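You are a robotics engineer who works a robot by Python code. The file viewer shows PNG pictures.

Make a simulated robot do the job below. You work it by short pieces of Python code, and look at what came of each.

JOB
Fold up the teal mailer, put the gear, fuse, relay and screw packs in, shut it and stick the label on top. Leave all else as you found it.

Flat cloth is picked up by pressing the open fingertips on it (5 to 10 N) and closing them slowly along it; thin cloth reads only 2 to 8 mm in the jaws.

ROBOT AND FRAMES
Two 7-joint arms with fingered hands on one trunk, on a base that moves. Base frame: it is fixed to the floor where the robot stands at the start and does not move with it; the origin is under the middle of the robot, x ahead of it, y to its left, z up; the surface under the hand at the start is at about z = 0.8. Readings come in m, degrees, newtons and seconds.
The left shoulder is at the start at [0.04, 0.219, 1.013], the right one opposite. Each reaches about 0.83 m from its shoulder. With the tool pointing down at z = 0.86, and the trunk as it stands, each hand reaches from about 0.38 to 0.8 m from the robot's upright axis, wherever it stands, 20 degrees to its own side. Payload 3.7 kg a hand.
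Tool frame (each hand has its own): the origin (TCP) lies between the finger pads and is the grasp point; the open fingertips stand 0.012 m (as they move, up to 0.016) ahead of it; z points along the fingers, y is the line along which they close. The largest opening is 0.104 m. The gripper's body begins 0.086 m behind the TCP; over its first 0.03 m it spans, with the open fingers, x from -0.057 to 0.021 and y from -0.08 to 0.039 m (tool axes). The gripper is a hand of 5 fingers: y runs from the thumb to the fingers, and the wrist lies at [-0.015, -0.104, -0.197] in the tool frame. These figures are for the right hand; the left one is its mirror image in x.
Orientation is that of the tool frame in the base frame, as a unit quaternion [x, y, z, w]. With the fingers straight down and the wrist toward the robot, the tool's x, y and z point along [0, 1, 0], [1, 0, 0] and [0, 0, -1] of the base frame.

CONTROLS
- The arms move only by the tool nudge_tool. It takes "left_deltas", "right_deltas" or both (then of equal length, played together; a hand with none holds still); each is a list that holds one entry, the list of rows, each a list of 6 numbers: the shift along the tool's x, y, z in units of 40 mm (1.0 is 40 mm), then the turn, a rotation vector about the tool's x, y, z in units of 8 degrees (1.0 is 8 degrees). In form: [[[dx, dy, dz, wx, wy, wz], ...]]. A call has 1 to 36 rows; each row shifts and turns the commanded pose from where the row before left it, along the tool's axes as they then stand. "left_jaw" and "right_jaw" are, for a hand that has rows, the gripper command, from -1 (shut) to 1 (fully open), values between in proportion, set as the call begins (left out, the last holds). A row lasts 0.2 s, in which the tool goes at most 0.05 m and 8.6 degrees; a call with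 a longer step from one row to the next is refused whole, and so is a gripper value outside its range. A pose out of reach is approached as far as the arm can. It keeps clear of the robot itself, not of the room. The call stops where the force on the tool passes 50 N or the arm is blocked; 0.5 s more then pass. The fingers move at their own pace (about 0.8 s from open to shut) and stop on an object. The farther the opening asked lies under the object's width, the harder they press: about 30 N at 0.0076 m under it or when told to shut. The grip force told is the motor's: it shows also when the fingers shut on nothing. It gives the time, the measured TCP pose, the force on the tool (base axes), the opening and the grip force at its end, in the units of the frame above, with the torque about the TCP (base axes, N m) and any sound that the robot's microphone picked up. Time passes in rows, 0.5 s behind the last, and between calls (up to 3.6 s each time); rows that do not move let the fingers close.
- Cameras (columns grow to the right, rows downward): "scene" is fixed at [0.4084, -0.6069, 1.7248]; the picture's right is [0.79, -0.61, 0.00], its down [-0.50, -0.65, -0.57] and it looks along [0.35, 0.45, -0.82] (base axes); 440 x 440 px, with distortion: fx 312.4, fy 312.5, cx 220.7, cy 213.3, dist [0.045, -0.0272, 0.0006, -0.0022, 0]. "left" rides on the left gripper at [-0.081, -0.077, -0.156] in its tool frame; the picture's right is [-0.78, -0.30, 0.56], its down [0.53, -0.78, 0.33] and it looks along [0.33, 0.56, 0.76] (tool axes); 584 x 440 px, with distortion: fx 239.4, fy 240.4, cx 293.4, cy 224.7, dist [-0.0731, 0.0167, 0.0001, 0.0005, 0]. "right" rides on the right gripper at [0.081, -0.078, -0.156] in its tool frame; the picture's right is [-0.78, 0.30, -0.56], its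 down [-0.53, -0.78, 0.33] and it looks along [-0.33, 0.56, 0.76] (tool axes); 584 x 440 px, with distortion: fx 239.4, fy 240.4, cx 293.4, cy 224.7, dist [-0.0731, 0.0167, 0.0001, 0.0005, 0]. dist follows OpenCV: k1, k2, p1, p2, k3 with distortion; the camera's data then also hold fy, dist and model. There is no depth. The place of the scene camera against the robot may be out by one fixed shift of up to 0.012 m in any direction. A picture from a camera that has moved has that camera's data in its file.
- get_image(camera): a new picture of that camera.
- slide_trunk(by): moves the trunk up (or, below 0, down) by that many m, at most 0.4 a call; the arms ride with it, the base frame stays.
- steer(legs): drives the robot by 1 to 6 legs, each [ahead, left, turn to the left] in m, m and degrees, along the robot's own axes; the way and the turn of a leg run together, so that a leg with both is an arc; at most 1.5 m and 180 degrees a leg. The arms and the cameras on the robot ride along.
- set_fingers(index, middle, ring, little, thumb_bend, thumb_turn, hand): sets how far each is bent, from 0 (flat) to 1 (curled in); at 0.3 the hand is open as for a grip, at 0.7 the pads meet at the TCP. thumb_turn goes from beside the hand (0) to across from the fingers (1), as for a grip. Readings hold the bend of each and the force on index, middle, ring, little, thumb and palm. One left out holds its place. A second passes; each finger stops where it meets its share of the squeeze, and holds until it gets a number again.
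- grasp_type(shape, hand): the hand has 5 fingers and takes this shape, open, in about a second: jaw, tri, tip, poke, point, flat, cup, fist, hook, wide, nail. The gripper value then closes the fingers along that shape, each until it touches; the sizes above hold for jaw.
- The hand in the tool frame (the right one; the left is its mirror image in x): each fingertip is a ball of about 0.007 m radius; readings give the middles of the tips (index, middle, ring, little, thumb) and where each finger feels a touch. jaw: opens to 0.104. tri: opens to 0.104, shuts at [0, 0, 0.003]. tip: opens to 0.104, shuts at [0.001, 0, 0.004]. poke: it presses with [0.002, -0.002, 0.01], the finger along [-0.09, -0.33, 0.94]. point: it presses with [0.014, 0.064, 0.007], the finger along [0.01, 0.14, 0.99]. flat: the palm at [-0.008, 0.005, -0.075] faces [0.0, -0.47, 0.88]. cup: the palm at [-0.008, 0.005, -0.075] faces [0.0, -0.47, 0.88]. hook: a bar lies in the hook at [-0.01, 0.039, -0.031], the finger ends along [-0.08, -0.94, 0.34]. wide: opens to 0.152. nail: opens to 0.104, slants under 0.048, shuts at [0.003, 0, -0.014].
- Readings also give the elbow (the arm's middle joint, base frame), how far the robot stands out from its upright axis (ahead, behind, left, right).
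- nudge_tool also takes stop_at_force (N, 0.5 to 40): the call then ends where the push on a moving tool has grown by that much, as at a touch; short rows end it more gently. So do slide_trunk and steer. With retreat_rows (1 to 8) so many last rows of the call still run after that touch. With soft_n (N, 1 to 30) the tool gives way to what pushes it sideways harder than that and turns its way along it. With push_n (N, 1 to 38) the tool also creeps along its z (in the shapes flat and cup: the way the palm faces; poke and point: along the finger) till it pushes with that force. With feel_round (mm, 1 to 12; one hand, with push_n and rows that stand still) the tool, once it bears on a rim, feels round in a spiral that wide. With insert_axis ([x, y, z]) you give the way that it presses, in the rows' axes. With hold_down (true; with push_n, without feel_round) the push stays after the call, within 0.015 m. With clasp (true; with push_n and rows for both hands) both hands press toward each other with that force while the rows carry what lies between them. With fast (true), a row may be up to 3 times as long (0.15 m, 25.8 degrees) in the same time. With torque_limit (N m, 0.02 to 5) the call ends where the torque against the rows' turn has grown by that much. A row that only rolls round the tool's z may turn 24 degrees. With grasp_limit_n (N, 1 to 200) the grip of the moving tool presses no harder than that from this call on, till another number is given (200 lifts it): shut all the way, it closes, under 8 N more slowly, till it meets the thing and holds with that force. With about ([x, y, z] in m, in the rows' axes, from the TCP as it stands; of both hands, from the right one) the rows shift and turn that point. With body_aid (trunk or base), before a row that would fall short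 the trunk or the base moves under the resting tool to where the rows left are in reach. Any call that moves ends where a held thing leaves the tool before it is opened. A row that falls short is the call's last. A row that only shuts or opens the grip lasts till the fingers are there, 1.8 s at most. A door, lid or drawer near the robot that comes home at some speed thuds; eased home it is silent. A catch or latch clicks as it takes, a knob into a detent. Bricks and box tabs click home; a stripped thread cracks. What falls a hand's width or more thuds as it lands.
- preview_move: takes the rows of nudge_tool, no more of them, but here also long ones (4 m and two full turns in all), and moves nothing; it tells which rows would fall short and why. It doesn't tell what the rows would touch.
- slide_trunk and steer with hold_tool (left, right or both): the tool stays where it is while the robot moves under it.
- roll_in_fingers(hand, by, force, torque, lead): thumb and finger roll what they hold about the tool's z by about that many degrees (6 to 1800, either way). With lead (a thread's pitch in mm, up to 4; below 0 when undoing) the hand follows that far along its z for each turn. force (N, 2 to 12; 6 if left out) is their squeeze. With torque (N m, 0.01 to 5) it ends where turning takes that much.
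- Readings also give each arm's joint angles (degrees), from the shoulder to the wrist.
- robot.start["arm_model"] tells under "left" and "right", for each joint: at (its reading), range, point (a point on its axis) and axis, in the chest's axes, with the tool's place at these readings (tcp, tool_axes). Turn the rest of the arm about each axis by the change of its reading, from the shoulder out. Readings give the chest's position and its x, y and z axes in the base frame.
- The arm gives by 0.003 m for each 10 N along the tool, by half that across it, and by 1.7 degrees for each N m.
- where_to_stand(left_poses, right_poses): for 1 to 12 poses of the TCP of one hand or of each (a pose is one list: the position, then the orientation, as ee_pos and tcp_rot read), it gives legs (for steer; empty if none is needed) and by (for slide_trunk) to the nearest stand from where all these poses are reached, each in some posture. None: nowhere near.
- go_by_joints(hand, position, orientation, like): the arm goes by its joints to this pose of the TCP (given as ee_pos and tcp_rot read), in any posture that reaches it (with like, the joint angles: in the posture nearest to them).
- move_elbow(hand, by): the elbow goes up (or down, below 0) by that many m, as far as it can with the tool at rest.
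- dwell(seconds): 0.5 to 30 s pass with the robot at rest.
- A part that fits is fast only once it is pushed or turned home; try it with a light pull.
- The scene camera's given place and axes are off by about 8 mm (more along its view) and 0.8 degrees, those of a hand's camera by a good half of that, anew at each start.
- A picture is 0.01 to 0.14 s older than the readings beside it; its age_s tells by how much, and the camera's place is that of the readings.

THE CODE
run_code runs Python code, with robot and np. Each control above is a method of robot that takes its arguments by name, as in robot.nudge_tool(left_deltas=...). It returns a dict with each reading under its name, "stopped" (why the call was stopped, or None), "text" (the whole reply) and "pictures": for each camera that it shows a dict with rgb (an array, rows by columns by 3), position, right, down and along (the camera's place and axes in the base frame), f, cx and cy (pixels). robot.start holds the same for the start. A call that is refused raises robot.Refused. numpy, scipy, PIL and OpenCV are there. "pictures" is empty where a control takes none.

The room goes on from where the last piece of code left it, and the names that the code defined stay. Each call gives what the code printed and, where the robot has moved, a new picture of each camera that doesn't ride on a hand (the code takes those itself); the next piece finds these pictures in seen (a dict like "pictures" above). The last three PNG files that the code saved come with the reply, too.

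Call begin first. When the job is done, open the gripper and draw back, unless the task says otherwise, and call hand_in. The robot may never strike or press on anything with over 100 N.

Request:
begin()

```text
The code runs in /workdir/runs/start0.
time_s: 0.0
left_ee_pos: [0.4006, 0.3424, 0.9577]
left_tcp_rot: [0.707, 0.707, -0.001, 0.0]
left_wrist_force: [-0.2, -0.2, 0.4]
left_moment: [0.03, -0.03, -0.01]
left_width: 0.1038
left_finger_force: 0.0
left_shape: jaw
left_bend: [0.3, 0.3, 0.3, 0.3, 0.3, 0.97]
left_finger forces: [0.1, 0.0, 0.0, 0.0, 0.1, 0.1]
left_fingertips: [[-0.0057, 0.0582, 0.0031], [0.0112, 0.0593, 0.0044], [0.0282, 0.0606, 0.0001], [0.0436, 0.0565, -0.019], [0.0004, -0.0591, 0.0024]]
left_joint angles: [52.2, 66.2, -10.0, 123.8, 73.8, -107.7, 36.6]
left_elbow: [0.1565, 0.5079, 0.948]
right_ee_pos: [0.5668, -0.0359, 1.0018]
right_tcp_rot: [0.707, 0.707, -0.001, 0.0]
right_wrist_force: [0.6, -0.2, 0.4]
right_moment: [0.03, 0.05, 0.01]
right_width: 0.1033
right_finger_force: 0.0
right_shape: jaw
right_bend: [0.3, 0.3, 0.3, 0.3, 0.3, 0.97]
right_finger forces: [0.0, 0.0, 0.1, 0.0, 0.0, 0.0]
right_fingertips: [[0.0063, 0.0581, 0.0034], [-0.0111, 0.0588, 0.0034], [-0.0281, 0.0589, -0.0001], [-0.0435, 0.057, -0.0193], [0.0004, -0.0591, 0.002]]
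right_joint angles: [102.0, 17.0, -71.9, 81.0, -115.3, 95.6, -121.1]
right_elbow: [0.3418, -0.2953, 1.0822]
trunk travel left (down, up): [-0.25, 0.221]
robot x, y, heading: [-0.0008, -0.002, -0.0]
stands out: [0.644, 0.419, 0.587, 0.365]
chest position: [0.0006, 0.0028, 1.0127]
chest axes: [[1.0, 0.0, -0.0015], [0.0, 1.0, -0.0015], [0.0015, 0.0015, 1.0]]
at 0 s; pictures: scene
```

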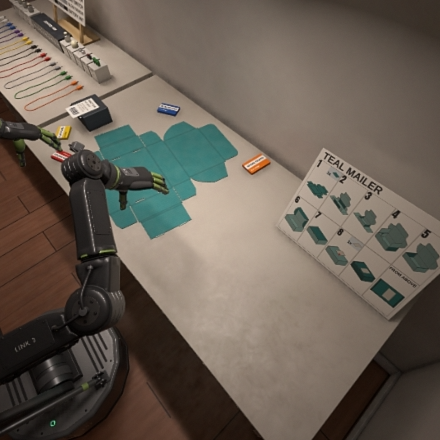

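```python
from PIL import Image
import cv2, json
def save(p,name,scale=1,crop=None):
    a=p['rgb'] if isinstance(p,dict) else p
    if crop: a=a[crop[1]:crop[3],crop[0]:crop[2]]
    im=Image.fromarray(np.ascontiguousarray(a))
    if scale!=1: im=im.resize((int(im.width*scale),int(im.height*scale)),Image.LANCZOS)
    im.save(name)
print(robot.start.keys())
print(robot.start['arm_model'])
s=robot.get_image(camera='scene'); l=robot.get_image(camera='left'); r=robot.get_image(camera='right')
print(s.keys()); print({k:v for k,v in l['pictures']['left'].items() if k!='rgb'})
save(s['pictures']['scene'],'s.png',2.5); save(l['pictures']['left'],'l.png',2); save(r['pictures']['right'],'r.png',2)
```

```text
dict_keys(['stopped', 'text', 'time_s', 'left_ee_pos', 'left_tcp_rot', 'left_wrist_force', 'left_moment', 'left_width', 'left_finger_force', 'left_shape', 'left_bend', 'left_finger forces', 'left_fingertips', 'left_joint angles', 'left_elbow', 'right_ee_pos', 'right_tcp_rot', 'right_wrist_force', 'right_moment', 'right_width', 'right_finger_force', 'right_shape', 'right_bend', 'right_finger forces', 'right_fingertips', 'right_joint angles', 'right_elbow', 'trunk travel left (down, up)', 'robot x, y, heading', 'stands out', 'chest position', 'chest axes', 'pictures', 'arm_model'])
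{'left': {'at': [52.18, 66.19, -10.0, 123.81, 73.79, -107.71, 36.55], 'range': [[-66.0, 170.0], [-23.0, 147.0], [-147.0, 147.0], [2.0, 144.0], [-164.0, 164.0], [-115.0, 115.0], [-172.0, 172.0]], 'point': [[0.0385, 0.1491, 0.0009], [0.0385, 0.2176, 0.001], [0.0689, 0.3047, -0.0224], [0.1544, 0.5065, -0.0633], [0.2078, 0.4677, 0.0061], [0.2929, 0.3545, 0.146], [0.3261, 0.3546, 0.1022]], 'axis': [[0.0, -1.0, -0.0015], [0.612, -0.0012, 0.7909], [-0.3193, -0.9152, 0.2457], [0.6064, -0.3966, -0.6892], [-0.4275, 0.5683, -0.7031], [-0.4746, -0.803, -0.3605], [-0.603, -0.0018, 0.7978]], 'slides': [False, False, False, False, False, False, False], 'tcp': [0.3977, 0.3399, -0.0511], 'tool_axes': [[-0.0006, 1.0, 0.0018], [1.0, 0.0006, 0.0015], [0.0015, 0.0018, -1.0]]}, 'right': {'at': [102.01, 17.01, -71.91, 80.97, -115.27, 95.63, -121.12], 'range': [[-66.0, 170.0], [-23.0, 147.0], [-147.0, 147.0], [2.0, 144.0], [-164.0, 164.0], [-115.0, 115.0], [-172.0, 172.0]], 'point': [[0.0385, -0.1521, 0.0004], [0.0385, -0.2207, 0.0003], [0.1275, -0.2485, 0.0193], [0.3392, -0.2954, 0.071], [0.3899, -0.2242, 0.1104], [0.4598, -0.0548, 0.1881], [0.493, -0.0547, 0.1442]], 'axis': [[0.0, -1.0, -0.0015], [0.2096, 0.0015, -0.9778], [0.935, -0.2928, 0.2], [-0.288, -0.2984, 0.91], [0.3509, 0.8512, 0.3902], [-0.6828, 0.5178, -0.5155], [0.6033, 0.0016, -0.7975]], 'slides': [False, False, False, False, False, False, False], 'tcp': [0.5646, -0.0394, -0.009], 'tool_axes': [[0.0, 1.0, 0.002], [1.0, 0.0, 0.0019], [0.0019, 0.002, -1.0]]}}
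dict_keys(['stopped', 'text', 'taken', 'pictures'])
{'position': array([0.3245, 0.2622, 1.1154]), 'right': array([-0.2969, -0.7772, -0.5548]), 'down': array([-0.7776,  0.534 , -0.3319]), 'along': array([ 0.5542,  0.3329, -0.7629]), 'f': 239.4, 'cx': 293.4, 'cy': 224.7, 'fy': 240.4, 'dist': array([-0.0731,  0.0167,  0.0001,  0.0005,  0.    ]), 'model': 'radial', 'age_s': 0.053}
at 0 s; pictures: s.png, l.png, r.png
```

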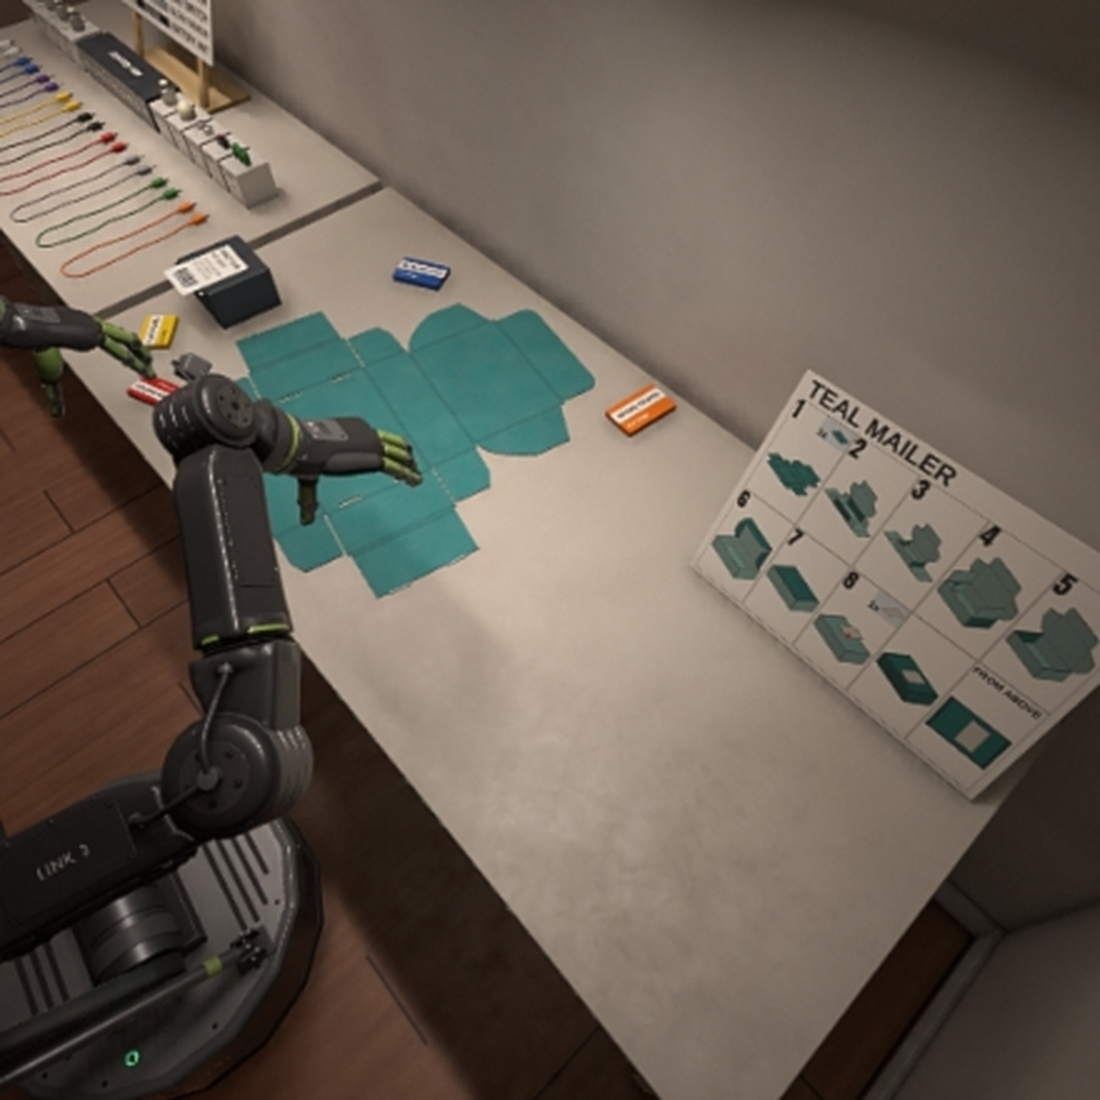

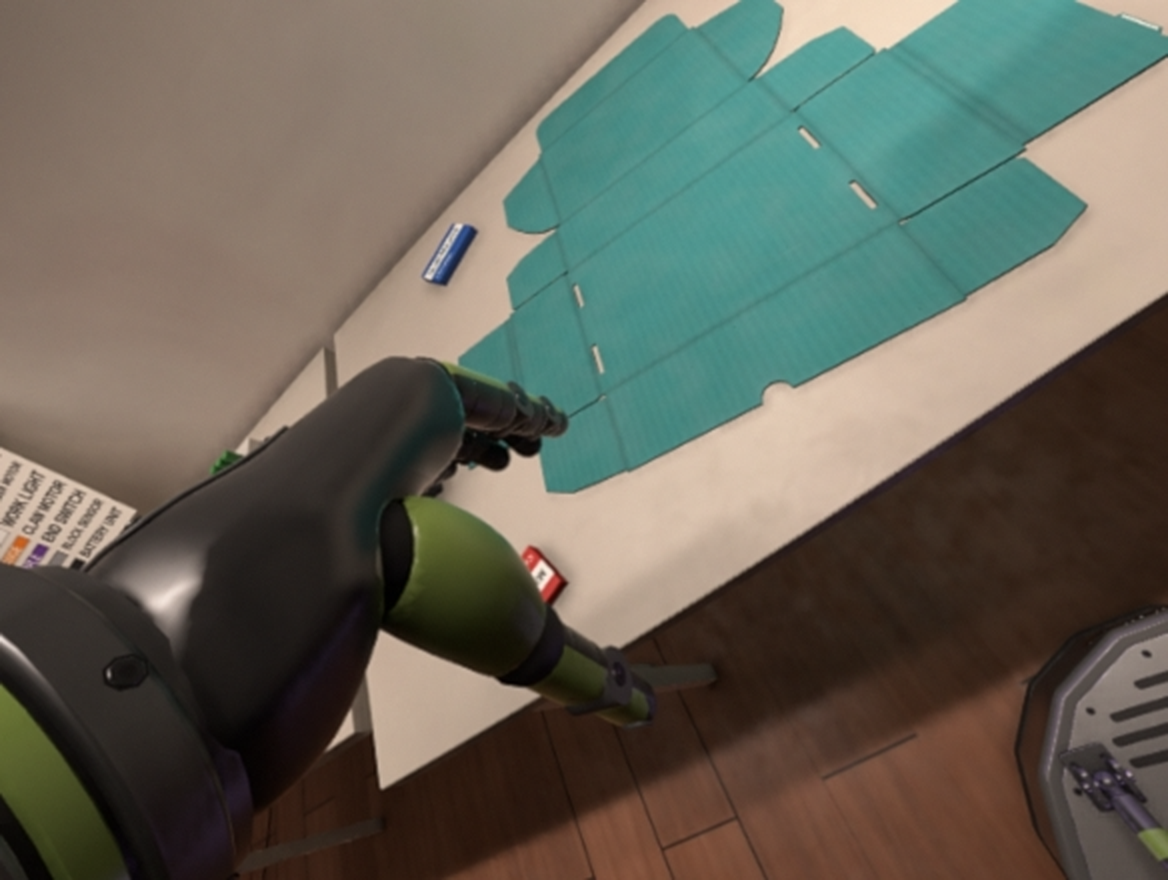

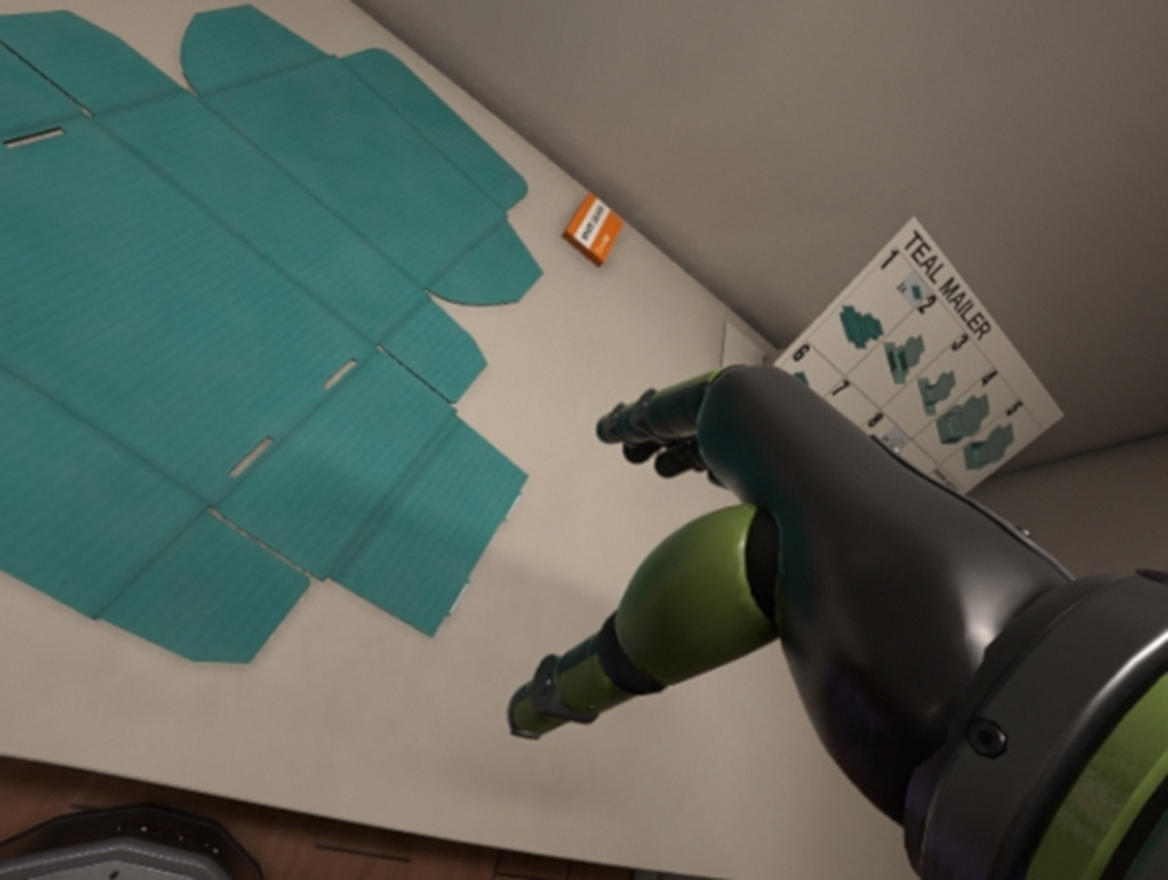

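```python
from scipy.spatial.transform import Rotation as Rot, Slerp
np.set_printoptions(precision=4,suppress=True,linewidth=160)
ST=dict(robot.start)
def upd(r):
    for k,v in r.items():
        if k not in('pictures',): ST[k]=v
    return r
def pose(h): return np.array(ST[h+'_ee_pos'],float), Rot.from_quat(ST[h+'_tcp_rot'])
def KD(p):
    K=np.array([[p['f'],0,p['cx']],[0,p.get('fy',p['f']),p['cy']],[0,0,1.]]); D=np.array(p.get('dist',np.zeros(5)),float)
    return K,D
def camR(p):
    M=np.array([p['right'],p['down'],p['along']],float).T
    U,_,V=np.linalg.svd(M); return U@V
def ray(p,uv):
    K,D=KD(p); x=cv2.undistortPointsIter(np.array([[uv]],float),K,D,None,None,(cv2.TERM_CRITERIA_COUNT|cv2.TERM_CRITERIA_EPS,50,1e-9))[0,0]
    d=camR(p)@np.array([x[0],x[1],1.]); return np.array(p['position'],float),d/np.linalg.norm(d)
def onz(p,uv,z=0.8):
    o,d=ray(p,uv); return o+d*(z-o[2])/d[2]
def proj(p,X):
    X=np.atleast_2d(np.array(X,float)); K,D=KD(p); c=(X-np.array(p['position']))@camR(p)
    x=c[:,0]/c[:,2]; y=c[:,1]/c[:,2]; r2=x*x+y*y
    f=1+D[0]*r2+D[1]*r2*r2+D[4]*r2**3
    xd=x*f+2*D[2]*x*y+D[3]*(r2+2*x*x); yd=y*f+D[2]*(r2+2*y*y)+2*D[3]*x*y
    uv=np.stack([K[0,0]*xd+K[0,2],K[1,1]*yd+K[1,2]],1)
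    uv[(c[:,2]<=0.01)|(r2>4)]=-1e4
    return uv
def tri(obs):
    A=np.zeros((3,3));b=np.zeros(3)
    for p,uv in obs:
        o,d=ray(p,uv); M=np.eye(3)-np.outer(d,d); A+=M;b+=M@o
    X=np.linalg.solve(A,b)
    return X,[float(np.linalg.norm(proj(p,X)[0]-uv)) for p,uv in obs]
def ortho(p,x0,x1,y0,y1,z=0.8,res=0.001,grid=0.05,name=None):
    # up = +x, left = +y
    xs=np.arange(x1,x0,-res); ys=np.arange(y1,y0,-res)
    XX,YY=np.meshgrid(xs,ys,indexing='ij')
    uv=proj(p,np.stack([XX.ravel(),YY.ravel(),np.full(XX.size,z)],1)).astype(np.float32)
    im=cv2.remap(np.ascontiguousarray(p['rgb']),uv[:,0].reshape(XX.shape),uv[:,1].reshape(XX.shape),cv2.INTER_CUBIC)
    if grid:
        ov=im.copy()
        for x in np.arange(np.ceil(x0/grid)*grid,x1,grid):
            r=int(round((x1-x)/res)); cv2.line(ov,(0,r),(im.shape[1],r),(255,255,0),1); cv2.putText(im,'%.2f'%x,(2,r-2),0,0.4,(255,0,0),1);cv2.putText(ov,'%.2f'%x,(2,r-2),0,0.4,(255,0,0),1)
        for y in np.arange(np.ceil(y0/grid)*grid,y1,grid):
            c=int(round((y1-y)/res)); cv2.line(ov,(c,0),(c,im.shape[0]),(255,255,0),1); cv2.putText(im,'%.2f'%y,(c+2,12),0,0.4,(255,0,0),1);cv2.putText(ov,'%.2f'%y,(c+2,12),0,0.4,(255,0,0),1)
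        im=cv2.addWeighted(ov,0.3,im,0.7,0)
    if name: Image.fromarray(im).save(name)
    return im
def pic(c): return robot.get_image(camera=c)['pictures'][c]
S0=s['pictures']['scene'];L0=l['pictures']['left'];R0=r['pictures']['right']
ortho(S0,0.35,1.1,-0.4,0.7,name='os.png');ortho(L0,0.35,1.1,-0.4,0.7,name='ol.png');ortho(R0,0.35,1.1,-0.4,0.7,name='or.png');
```

```text
at 0 s; pictures: os.png, ol.png, or.png
```

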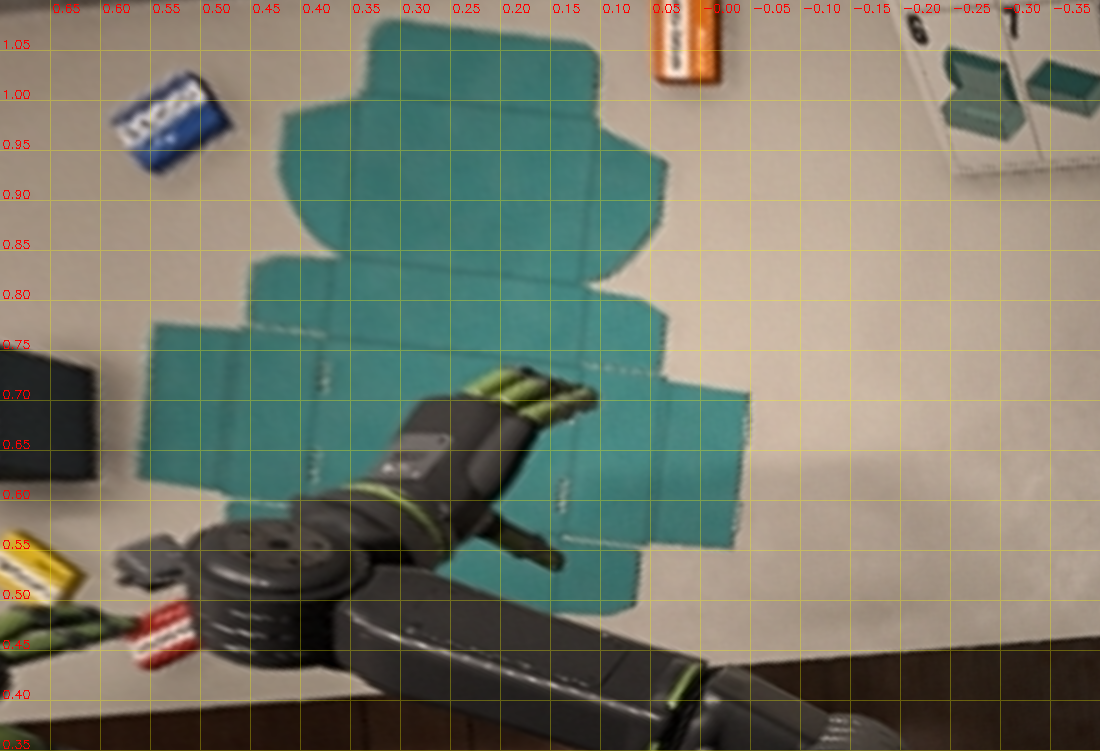

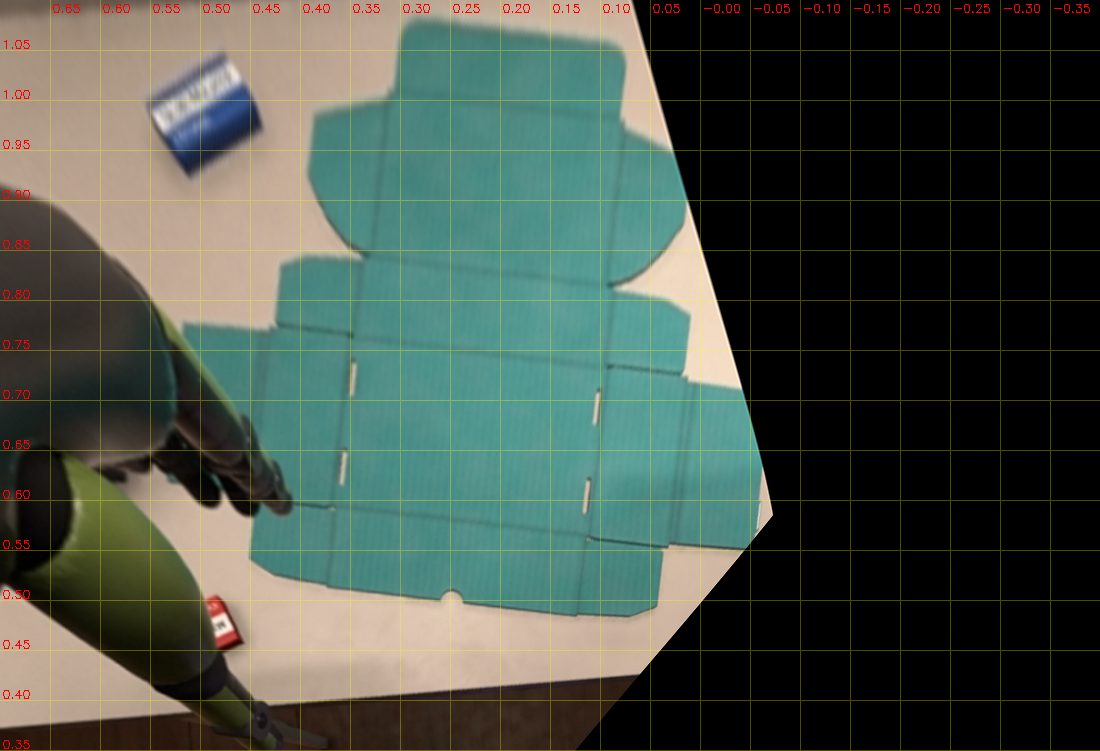

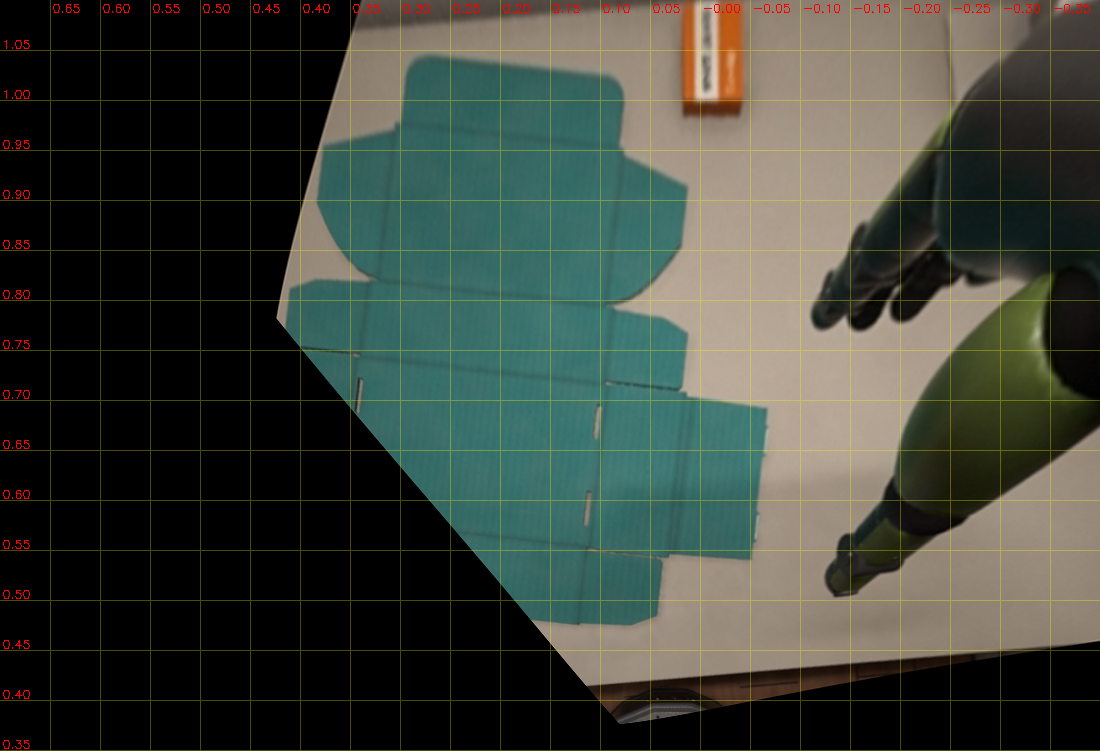

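```python
def interp(p0,R0,p1,R1,step=0.04,astep=8.0,n=None):
    ang=np.degrees((R0.inv()*R1).magnitude())
    if n is None: n=max(1,int(np.ceil(max(np.linalg.norm(p1-p0)/step,ang/astep)-1e-9)))
    rv=(R0.inv()*R1).as_rotvec()
    return [(p0+(p1-p0)*k/n, R0*Rot.from_rotvec(rv*k/n)) for k in range(1,n+1)]
def torows(p,R,path):
    rows=[]
    for q,Q in path:
        rows.append(list(map(float,np.r_[R.inv().apply(q-p)/0.04,np.degrees((R.inv()*Q).as_rotvec())/8])))
        p,R=q,Q
    return rows
def plan(h,wps,step=0.04,astep=8.0,start=None):
    p,R=start or pose(h); path=[]
    for w in wps:
        q=np.array(w[0],float); Q=w[1] if w[1] is not None else R
        path+=interp(p,R,q,Q,w[2] if len(w)>2 else step,astep); p,R=q,Q
    return path
def brief(r,hs=('left','right')):
    o='t=%.1f stop=%s'%(r.get('time_s',-1),r.get('stopped'))
    for h in hs:
        o+='\n  %s p=%s F=%s w=%.4f ff=%s'%(h[0],np.array(r[h+'_ee_pos']),r[h+'_wrist_force'],r[h+'_width'],r[h+'_finger forces'])
    for k in r:
        if 'sound' in k or 'hear' in k: o+='\n  %s: %s'%(k,r[k])
    for ln in r['text'].split('\n'):
        if not any(ln.startswith(k) for k in r.keys()) and ln.strip(): o+='\n  >> '+ln
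    print(o)
def run(L=None,R=None,quiet=False,**kw):
    # L,R: lists of poses, one per row
    n=max(len(L or []),len(R or []))
    P={h:(list(x)+[x[-1]]*(n-len(x))) for h,x in(('left',L),('right',R)) if x}
    cur={h:pose(h) for h in P}
    for i in range(0,n,36):
        a={}
        for h in P:
            a[h+'_deltas']=[torows(*cur[h],P[h][i:i+36])]; cur[h]=P[h][min(i+35,n-1)]
        r=upd(robot.nudge_tool(**a,**kw))
        if r['stopped']: break
    if not quiet:
        brief(r,list(P))
        for h in P:
            p,Q=pose(h); print('  err',h,(p-P[h][-1][0]).round(4),round(np.degrees((Q.inv()*P[h][-1][1]).magnitude()),1))
    return r
def go(h,p,R=None,step=0.04,astep=8.0,**kw):
    path=plan(h,[(p,R)],step,astep)
    return run(**{'L' if h=='left' else 'R':path},**kw)
def gow(h,wps,step=0.04,astep=8.0,**kw):
    return run(**{'L' if h=='left' else 'R':plan(h,wps,step,astep)},**kw)
def prev(h,wps,start=None):
    p,R=pose(h); path=[]
    Rr=R
    for w in wps:
        Rr=w[1] if w[1] is not None else Rr
        path.append((np.array(w[0],float),Rr))
    r=robot.preview_move(**{h+'_deltas':[torows(p,R,path)]}); print(r['text']); return r
RD=Rot.from_matrix(np.array([[0,1,0],[1,0,0],[0,0,-1.]]).T)
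def Rz(a): return Rot.from_euler('z',a,degrees=True)
def Rx(a): return Rot.from_euler('x',a,degrees=True)
def Ry(a): return Rot.from_euler('y',a,degrees=True)
print(tri([(S0,np.array([808,370])/2.5),(R0,np.array([913,216])/2)]))
print(onz(S0,np.array([692,568])/2.5),onz(S0,np.array([975,800])/2.5))
prev('right',[([0.72,-0.45,1.02],Ry(-25)*RD)])
```

```text
(array([ 1.0675, -0.2523,  1.0677]), [3.7566515443811093, 5.829670582501821])
[ 0.9249 -0.2616  0.8   ] [ 0.9627 -0.6918  0.8   ]
right hand would fall short: row 1 (row 1: joint 7 at its end (1 is at the shoulder); short by 0.03 m and 2.0 degrees; another posture of the arm reaches the last pose; with body_aid the robot looks for a place from which the rows are in reach)
right fingertips at the last pose, as now bent (base frame): [[0.774, -0.445, 1.042], [0.775, -0.462, 1.042], [0.773, -0.479, 1.045], [0.763, -0.495, 1.062], [0.667, -0.451, 0.993]]
at 0 s; pictures: scene
```

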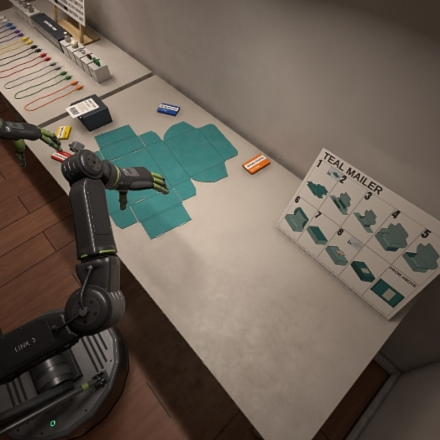

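```python
AM=robot.start['arm_model']
from scipy.optimize import least_squares
def chest(): return np.array(ST['chest position'],float), np.array(ST['chest axes'],float).T
def fk(h,q,ch=None,full=False):
    m=AM[h]; R=np.eye(3); t=np.zeros(3); pts=[];axs=[]
    for i in range(7):
        a=np.array(m['axis'][i]);a=a/np.linalg.norm(a); p=np.array(m['point'][i])
        pts.append(R@p+t); axs.append(R@a)
        Ri=Rot.from_rotvec(a*np.radians(q[i]-m['at'][i])).as_matrix()
        t=R@(p-Ri@p)+t; R=R@Ri
    c,C=ch or chest()
    P=c+C@(R@np.array(m['tcp'])+t); Q=Rot.from_matrix(C@R@np.array(m['tool_axes']).T)
    if full: return P,Q,np.array([c+C@x for x in pts]),np.array([C@x for x in axs])
    return P,Q
def ik(h,p,Q,q0,ch=None,w=0.0005,margin=3):
    rg=np.array(AM[h]['range']); lo,hi=rg[:,0]+margin,rg[:,1]-margin
    q0=np.clip(np.array(q0,float),lo+1e-3,hi-1e-3)
    def f(q):
        P,R=fk(h,q,ch); return np.r_[P-p,0.2*(R*Q.inv()).as_rotvec(),w*np.radians(q-q0)]
    def J(q):
        P,R,pts,axs=fk(h,q,ch,True)
        return np.vstack([np.cross(axs,P-pts).T,0.2*axs.T,w*np.eye(7)])*np.pi/180
    s=least_squares(f,q0,jac=J,bounds=(lo,hi),max_nfev=60)
    return s.x,np.linalg.norm(s.fun[:6])
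def iks(h,p,Q,n=20,ch=None,seed=0):
    rg=np.array(AM[h]['range']); rs=np.random.RandomState(seed); out=[]
    for i in range(n):
        q,e=ik(h,np.array(p),Q,rs.uniform(rg[:,0],rg[:,1]),ch)
        if e<0.002:
            mg=np.min(np.minimum(q-rg[:,0],rg[:,1]-q)); out.append((mg,q,fk(h,q,ch,True)[2][3]))
    out.sort(key=lambda x:-x[0]); return out
for h in('left','right'): print(fk(h,ST[h+'_joint angles'],full=True)[0],pose(h)[0])
for o in iks('right',[0.70,-0.50,1.03],Ry(-25)*RD): print(round(o[0]),o[1].round(),o[2])
print()
for o in iks('right',[0.55,-0.2,0.9],RD): print(round(o[0]),o[1].round(),o[2])
```

```text
[0.3983 0.3426 0.9606] [0.4006 0.3424 0.9577]
[ 0.5652 -0.0364  1.0029] [ 0.5668 -0.0359  1.0018]
38 [ 95.  47. -57.  40.  76. -55. -14.] [ 0.2646 -0.4395  1.0455]
38 [ 88.  42. -32.  40.  57. -62. -17.] [ 0.2816 -0.4231  1.0236]
38 [ 86.  38. -16.  40.  45. -66. -21.] [ 0.2944 -0.4072  1.0139]
38 [ 87.  40. -23.  40.  51. -65. -19.] [ 0.2884 -0.4149  1.0178]
38 [ 86.  37. -12.  40.  42. -67. -22.] [ 0.297  -0.4036  1.0126]
38 [ 92.  18.  44.  40.  -9. -73. -44.] [ 0.3364 -0.3279  1.0355]
38 [ 85.  36. -11.  40.  41. -67. -22.] [ 0.298  -0.4022  1.0122]
34 [110.  11.  97.  40. 121.  62. 118.] [ 0.3284 -0.2997  1.1161]
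34 [106.  11.  86.  40. -49. -65. -59.] [ 0.3343 -0.2993  1.0984]
6 [-60. 133.  55.  40. 129. -37. -19.] [ 0.2425 -0.4386  1.1178]
6 [110.  50. -97.  40. -75.  44. 166.] [ 0.2474 -0.4464  1.0868]
3 [125.  20. 144.  40.  72.  43. 115.] [ 0.288  -0.3379  1.1703]
3 [ 95.  15.  54.  40. 161.  72. 132.] [ 0.339  -0.3168  1.049 ]
3 [ 95.  15.  54.  40. 161.  72. 132.] [ 0.339  -0.3168  1.049 ]
3 [125.  20. 144.  40.  72.  43. 115.] [ 0.288  -0.3379  1.1703]

42 [ 111.   47. -102.  102. -107.   69. -121.] [ 0.2549 -0.438   1.0906]
28 [  84.   45.  -66.  102. -120.   87. -129.] [ 0.2741 -0.4312  0.9972]
24 [ 79.  44. -59. 102.  57. -91.  49.] [ 0.278  -0.4245  0.9782]
11 [  65.   33.  -36.  102.   43. -104.   38.] [ 0.2917 -0.3813  0.9108]
9 [  62.   30.  -32.  102.   40. -106.   35.] [ 0.2942 -0.3682  0.8979]
8 [  62.   30.  -32.  102.   39. -107.   35.] [ 0.2943 -0.3679  0.8976]
8 [  61.   29.  -30.  102.   38. -107.   34.] [ 0.2951 -0.3635  0.8938]
5 [  59.   26.  -26.  102. -146.  110. -150.] [ 0.2975 -0.3475  0.8813]
3 [ -44.  144.   41.  102.  -92.   46. -117.] [ 0.2334 -0.3938  1.193 ]
3 [  58.   22.  -22.  102. -150.  112. -153.] [ 0.2997 -0.3303  0.8702]
at 0 s; pictures: none, as the robot has not moved
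```

```python
def gj(h,p,Q,like=None):
    kw={} if like is None else {'like':[float(x) for x in like]}
    r=upd(robot.go_by_joints(hand=h,position=[float(x) for x in p],orientation=[float(x) for x in Q.as_quat()],**kw)); brief(r,[h]); print(r[h+'_joint angles']); return r
try:
    gj('right',[0.62,-0.45,1.08],Ry(-25)*RD,[88,42,-32,60,57,-62,-17])
except robot.Refused as e: print(e)
R1=pic('right'); save(R1,'r.png',2)
```

```text
t=5.5 stop=None
  r p=[ 0.6206 -0.4494  1.0799] F=[-0.2, 0.1, 0.7] w=0.1036 ff=[0.1, 0.0, 0.0, 0.0, 0.0, 0.1]
[102.5, 62.7, -67.8, 74.0, 74.7, -62.4, 10.7]
at 6 s; pictures: scene, r.png
```

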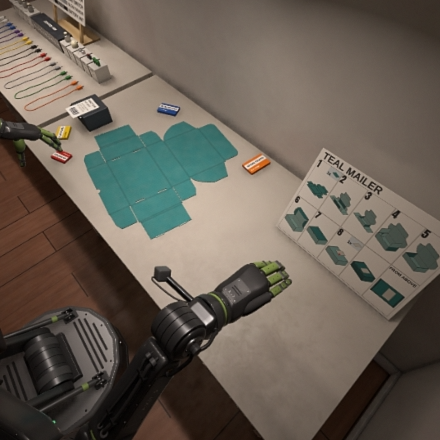

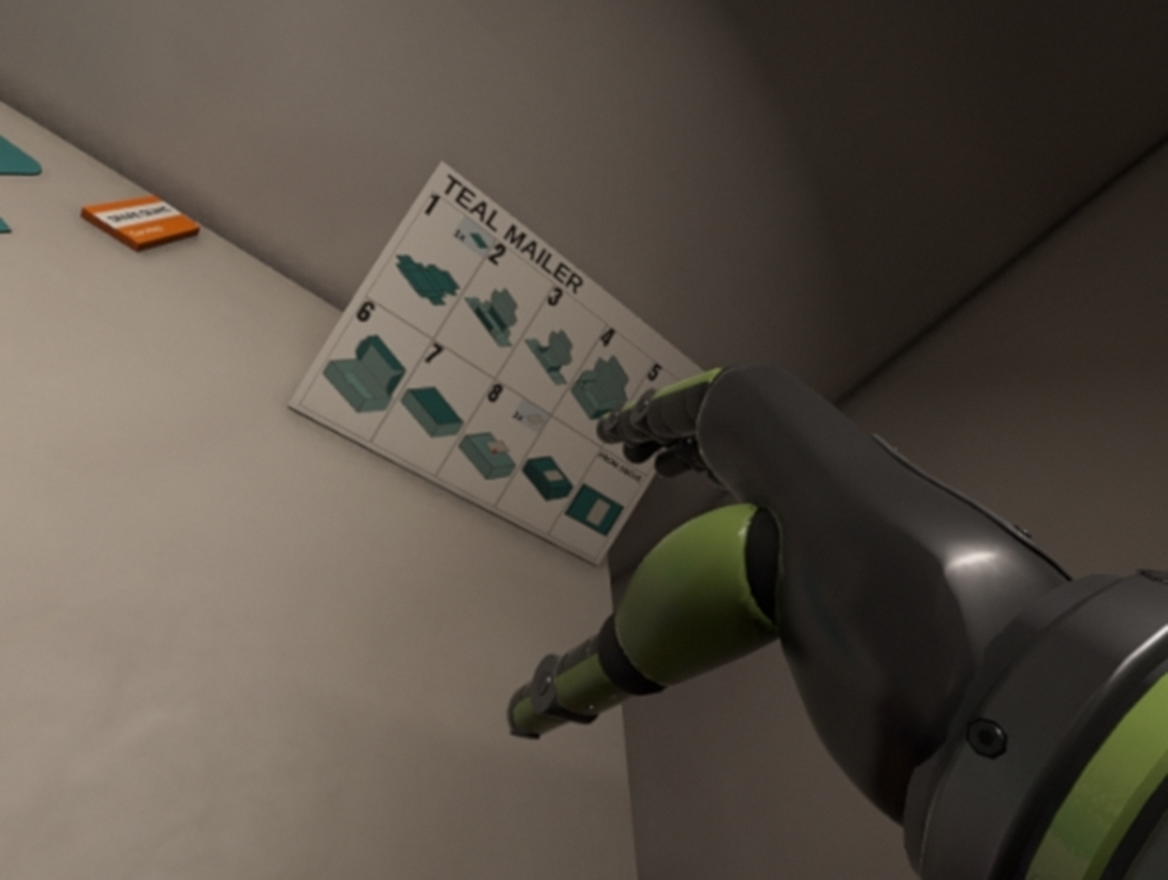

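```python
S1=seen['scene']
r=upd(robot.grasp_type(shape='fist',hand='right'))
r=upd(robot.steer(legs=[[0.10,-0.05,0]])); brief(r); print(r['robot x, y, heading'],r['stands out'])
prev('right',[([0.85,-0.47,0.98],Ry(-25)*RD)])
```

```text
t=8.8 stop=None
  l p=[0.5022 0.2907 0.9591] F=[0.7, -0.6, -0.6] w=0.1036 ff=[0.1, 0.0, 0.0, 0.0, 0.0, 0.1]
  r p=[ 0.7227 -0.5005  1.0787] F=[0.4, 0.1, -0.6] w=0.0000 ff=[0.1, 0.1, 0.0, 0.0, 0.0, 0.1]
[0.1001, -0.0518, -0.0] [0.64, 0.418, 0.585, 0.56]
every row is in reach
right fingertips at the last pose, as now bent (base frame): [[0.819, -0.464, 1.03], [0.817, -0.48, 1.031], [0.812, -0.495, 1.034], [0.812, -0.507, 1.038], [0.856, -0.45, 1.006]]
at 9 s; pictures: scene
```

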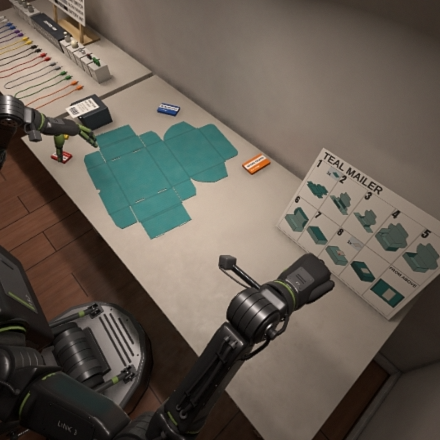

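```python
A,_=tri([(R1,np.array([443,161])/2),(R0,np.array([913,216])/2)]); B=onz(R1,np.array([288,405])/2,0.805); C=onz(R1,np.array([598,562])/2,0.805)
print(A,_,B,C)
def rect(p,O,U,V,w,h,res):
    us=np.arange(0,w,res);vs=np.arange(0,h,res);VV,UU=np.meshgrid(vs,us,indexing='ij')
    uv=proj(p,O+UU.ravel()[:,None]*U+VV.ravel()[:,None]*V).astype(np.float32)
    return cv2.remap(np.ascontiguousarray(p['rgb']),uv[:,0].reshape(UU.shape),uv[:,1].reshape(UU.shape),cv2.INTER_CUBIC)
U=(C-B)/np.linalg.norm(C-B); V=(B-A);V-=U*(U@V);V/=np.linalg.norm(V)
def bright(a,g=None):
    a=a.astype(float); g=g or 235/np.percentile(a,98); return np.clip(a*g,0,255).astype(np.uint8)
go('right',[0.86,-0.45,0.98],Ry(-25)*RD)
R2=pic('right'); save(bright(rect(R2,A-0.02*U-0.02*V,U,V,0.48,0.34,0.0004)),'c1.png');save(R2,'r.png',2)
```

```text
[ 1.0534 -0.2532  1.0611] [0.13816314857241732, 0.16156627821175978] [ 0.8954 -0.267   0.805 ] [ 0.9373 -0.6832  0.805 ]
t=10.3 stop=None
  r p=[ 0.8583 -0.4499  0.9807] F=[0.3, -0.5, -0.4] w=0.0000 ff=[0.1, 0.1, 0.0, 0.0, 0.0, 0.0]
  err right [-0.0017  0.0001  0.0007] 0.3
at 10 s; pictures: scene, c1.png, r.png
```

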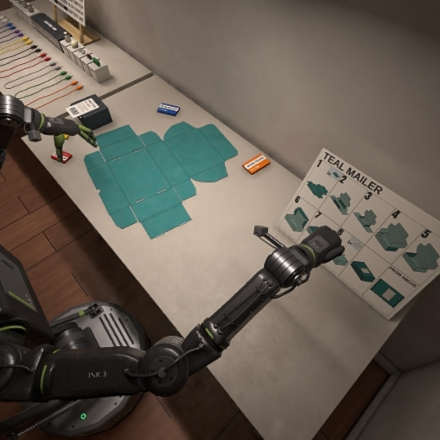

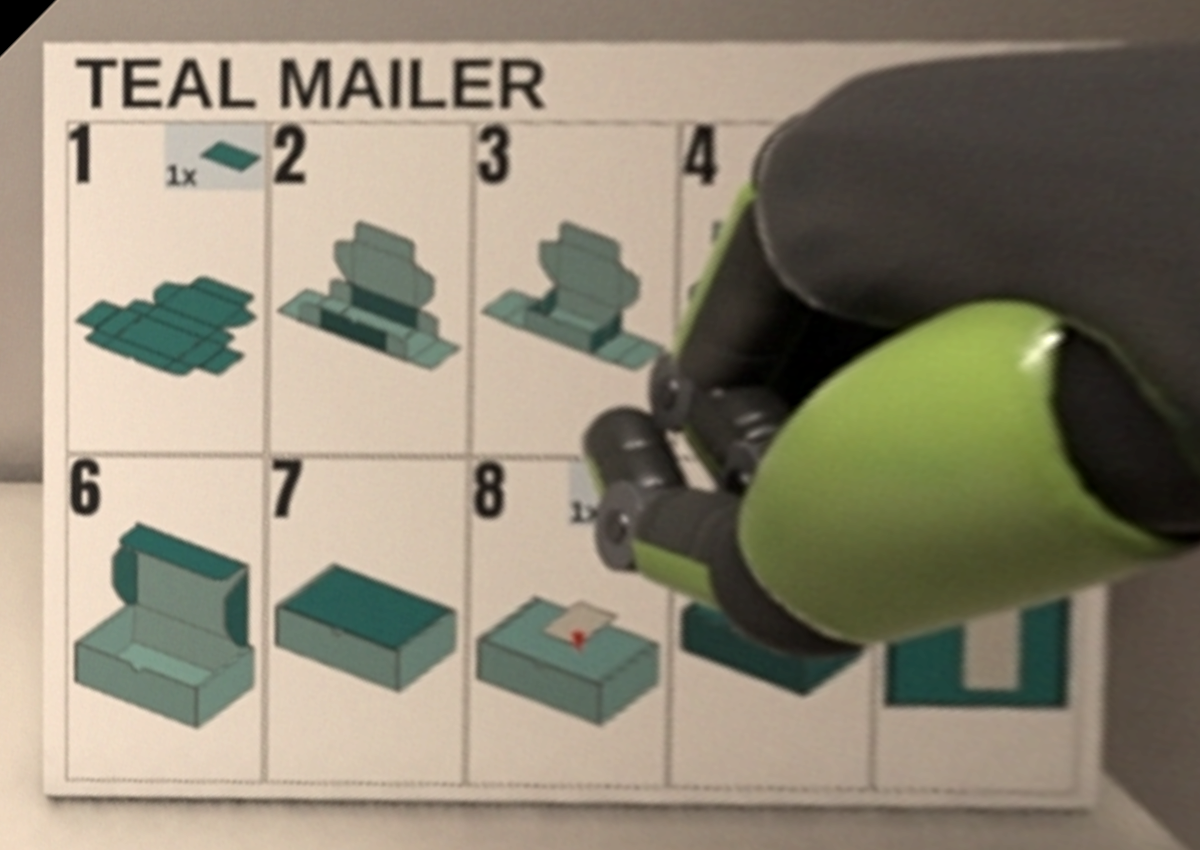

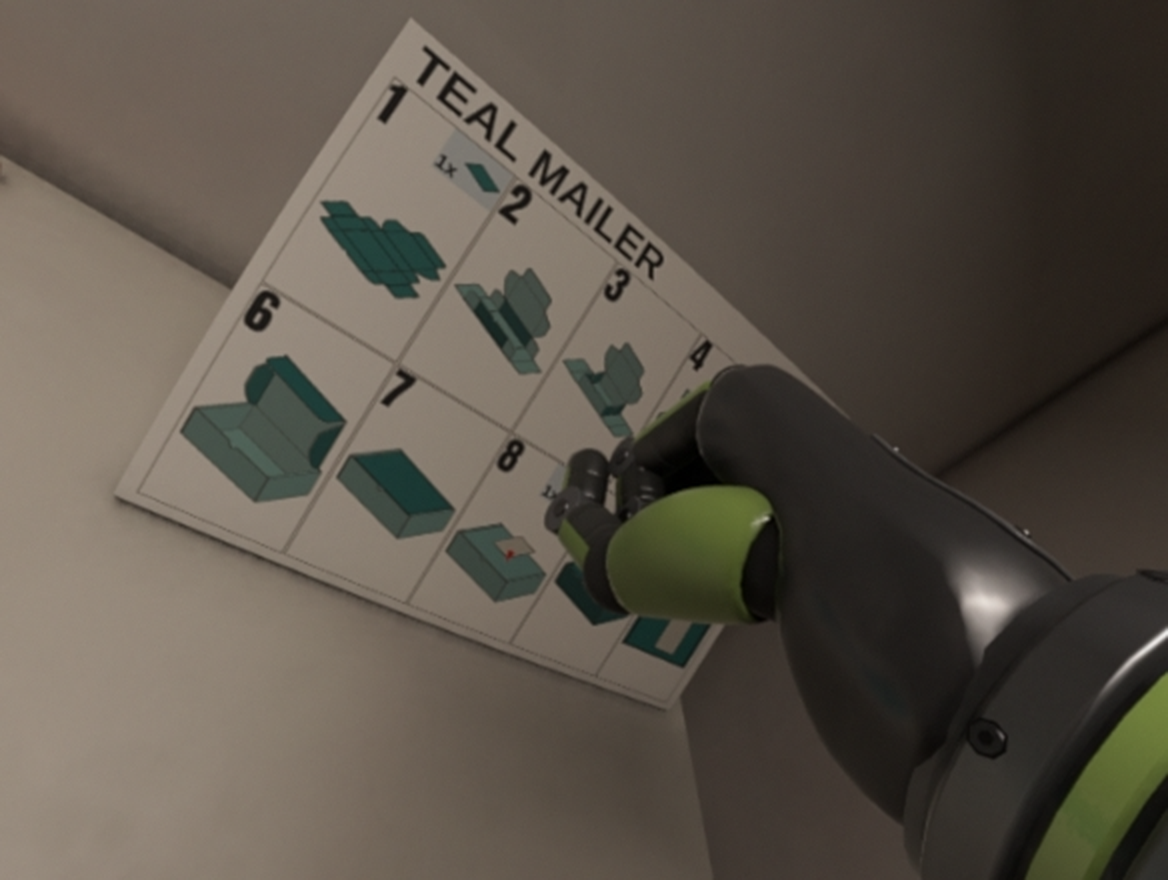

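```python
prev('right',[([0.84,-0.66,0.98],Ry(-25)*RD)])
go('right',[0.82,-0.66,0.98],Ry(-25)*RD)
R3=pic('right'); save(bright(rect(R3,A-0.02*U-0.02*V,U,V,0.48,0.34,0.0004)),'c1.png')
```

```text
right hand would fall short: row 1 (row 1: the arm is stretched; short by 0.121 m and 0.0 degrees; no clear posture reaches the last pose from here; it does with the base 0.071 m ahead and -0.071 to the left and the trunk moved by 0.15; with body_aid the robot looks for a place from which the rows are in reach)
right fingertips at the last pose, as now bent (base frame): [[0.811, -0.654, 1.029], [0.81, -0.67, 1.029], [0.805, -0.685, 1.032], [0.804, -0.697, 1.036], [0.849, -0.64, 1.005]]
t=11.6 stop=None
  r p=[ 0.8395 -0.5586  0.9804] F=[-0.1, 0.4, -0.1] w=0.0000 ff=[0.0, 0.0, 0.0, 0.1, 0.1, 0.1]
  err right [0.0195 0.1014 0.0004] 0.2
at 12 s; pictures: scene, c1.png
```

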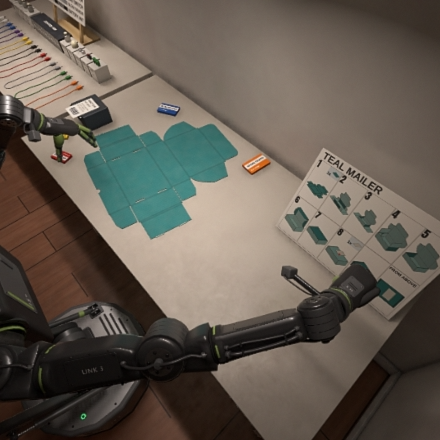

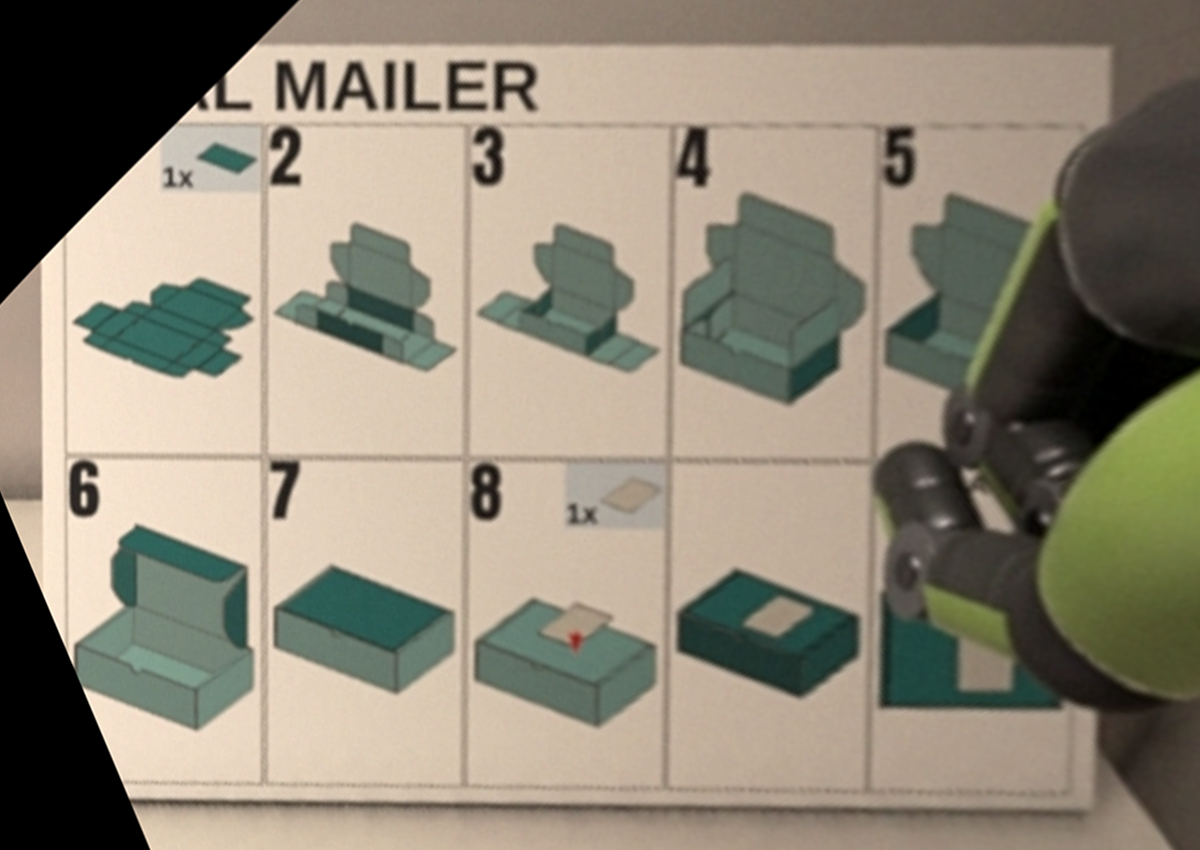

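```python
save(bright(rect(R1,A-0.02*U-0.02*V,U,V,0.48,0.34,0.0005)),'c1.png')
gow('right',[([0.70,-0.45,1.02],Ry(-25)*RD),([0.62,-0.15,1.0],RD)])
r=upd(robot.grasp_type(shape='jaw',hand='right'))
R4=pic('right')
prev('left',[([0.58,0.66,1.0],Rz(10)*RD)])
```

```text
t=15.2 stop=None
  r p=[ 0.6194 -0.1506  0.9998] F=[0.1, 0.8, 0.7] w=0.0958 ff=[0.0, 0.1, 0.1, 0.0, 0.1, 0.1]
  err right [-0.0006 -0.0006 -0.0002] 0.3
left hand would fall short: row 1 (row 1: the arm is stretched; short by 0.008 m and 0.0 degrees; the last pose is in reach with the trunk moved by 0.05 m; with body_aid the robot looks for a place from which the rows are in reach)
left fingertips at the last pose, as now bent (base frame): [[0.637, 0.663, 0.998], [0.635, 0.68, 0.997], [0.633, 0.697, 1.001], [0.628, 0.711, 1.02], [0.521, 0.649, 0.999]]
at 17 s; pictures: scene, c1.png
```

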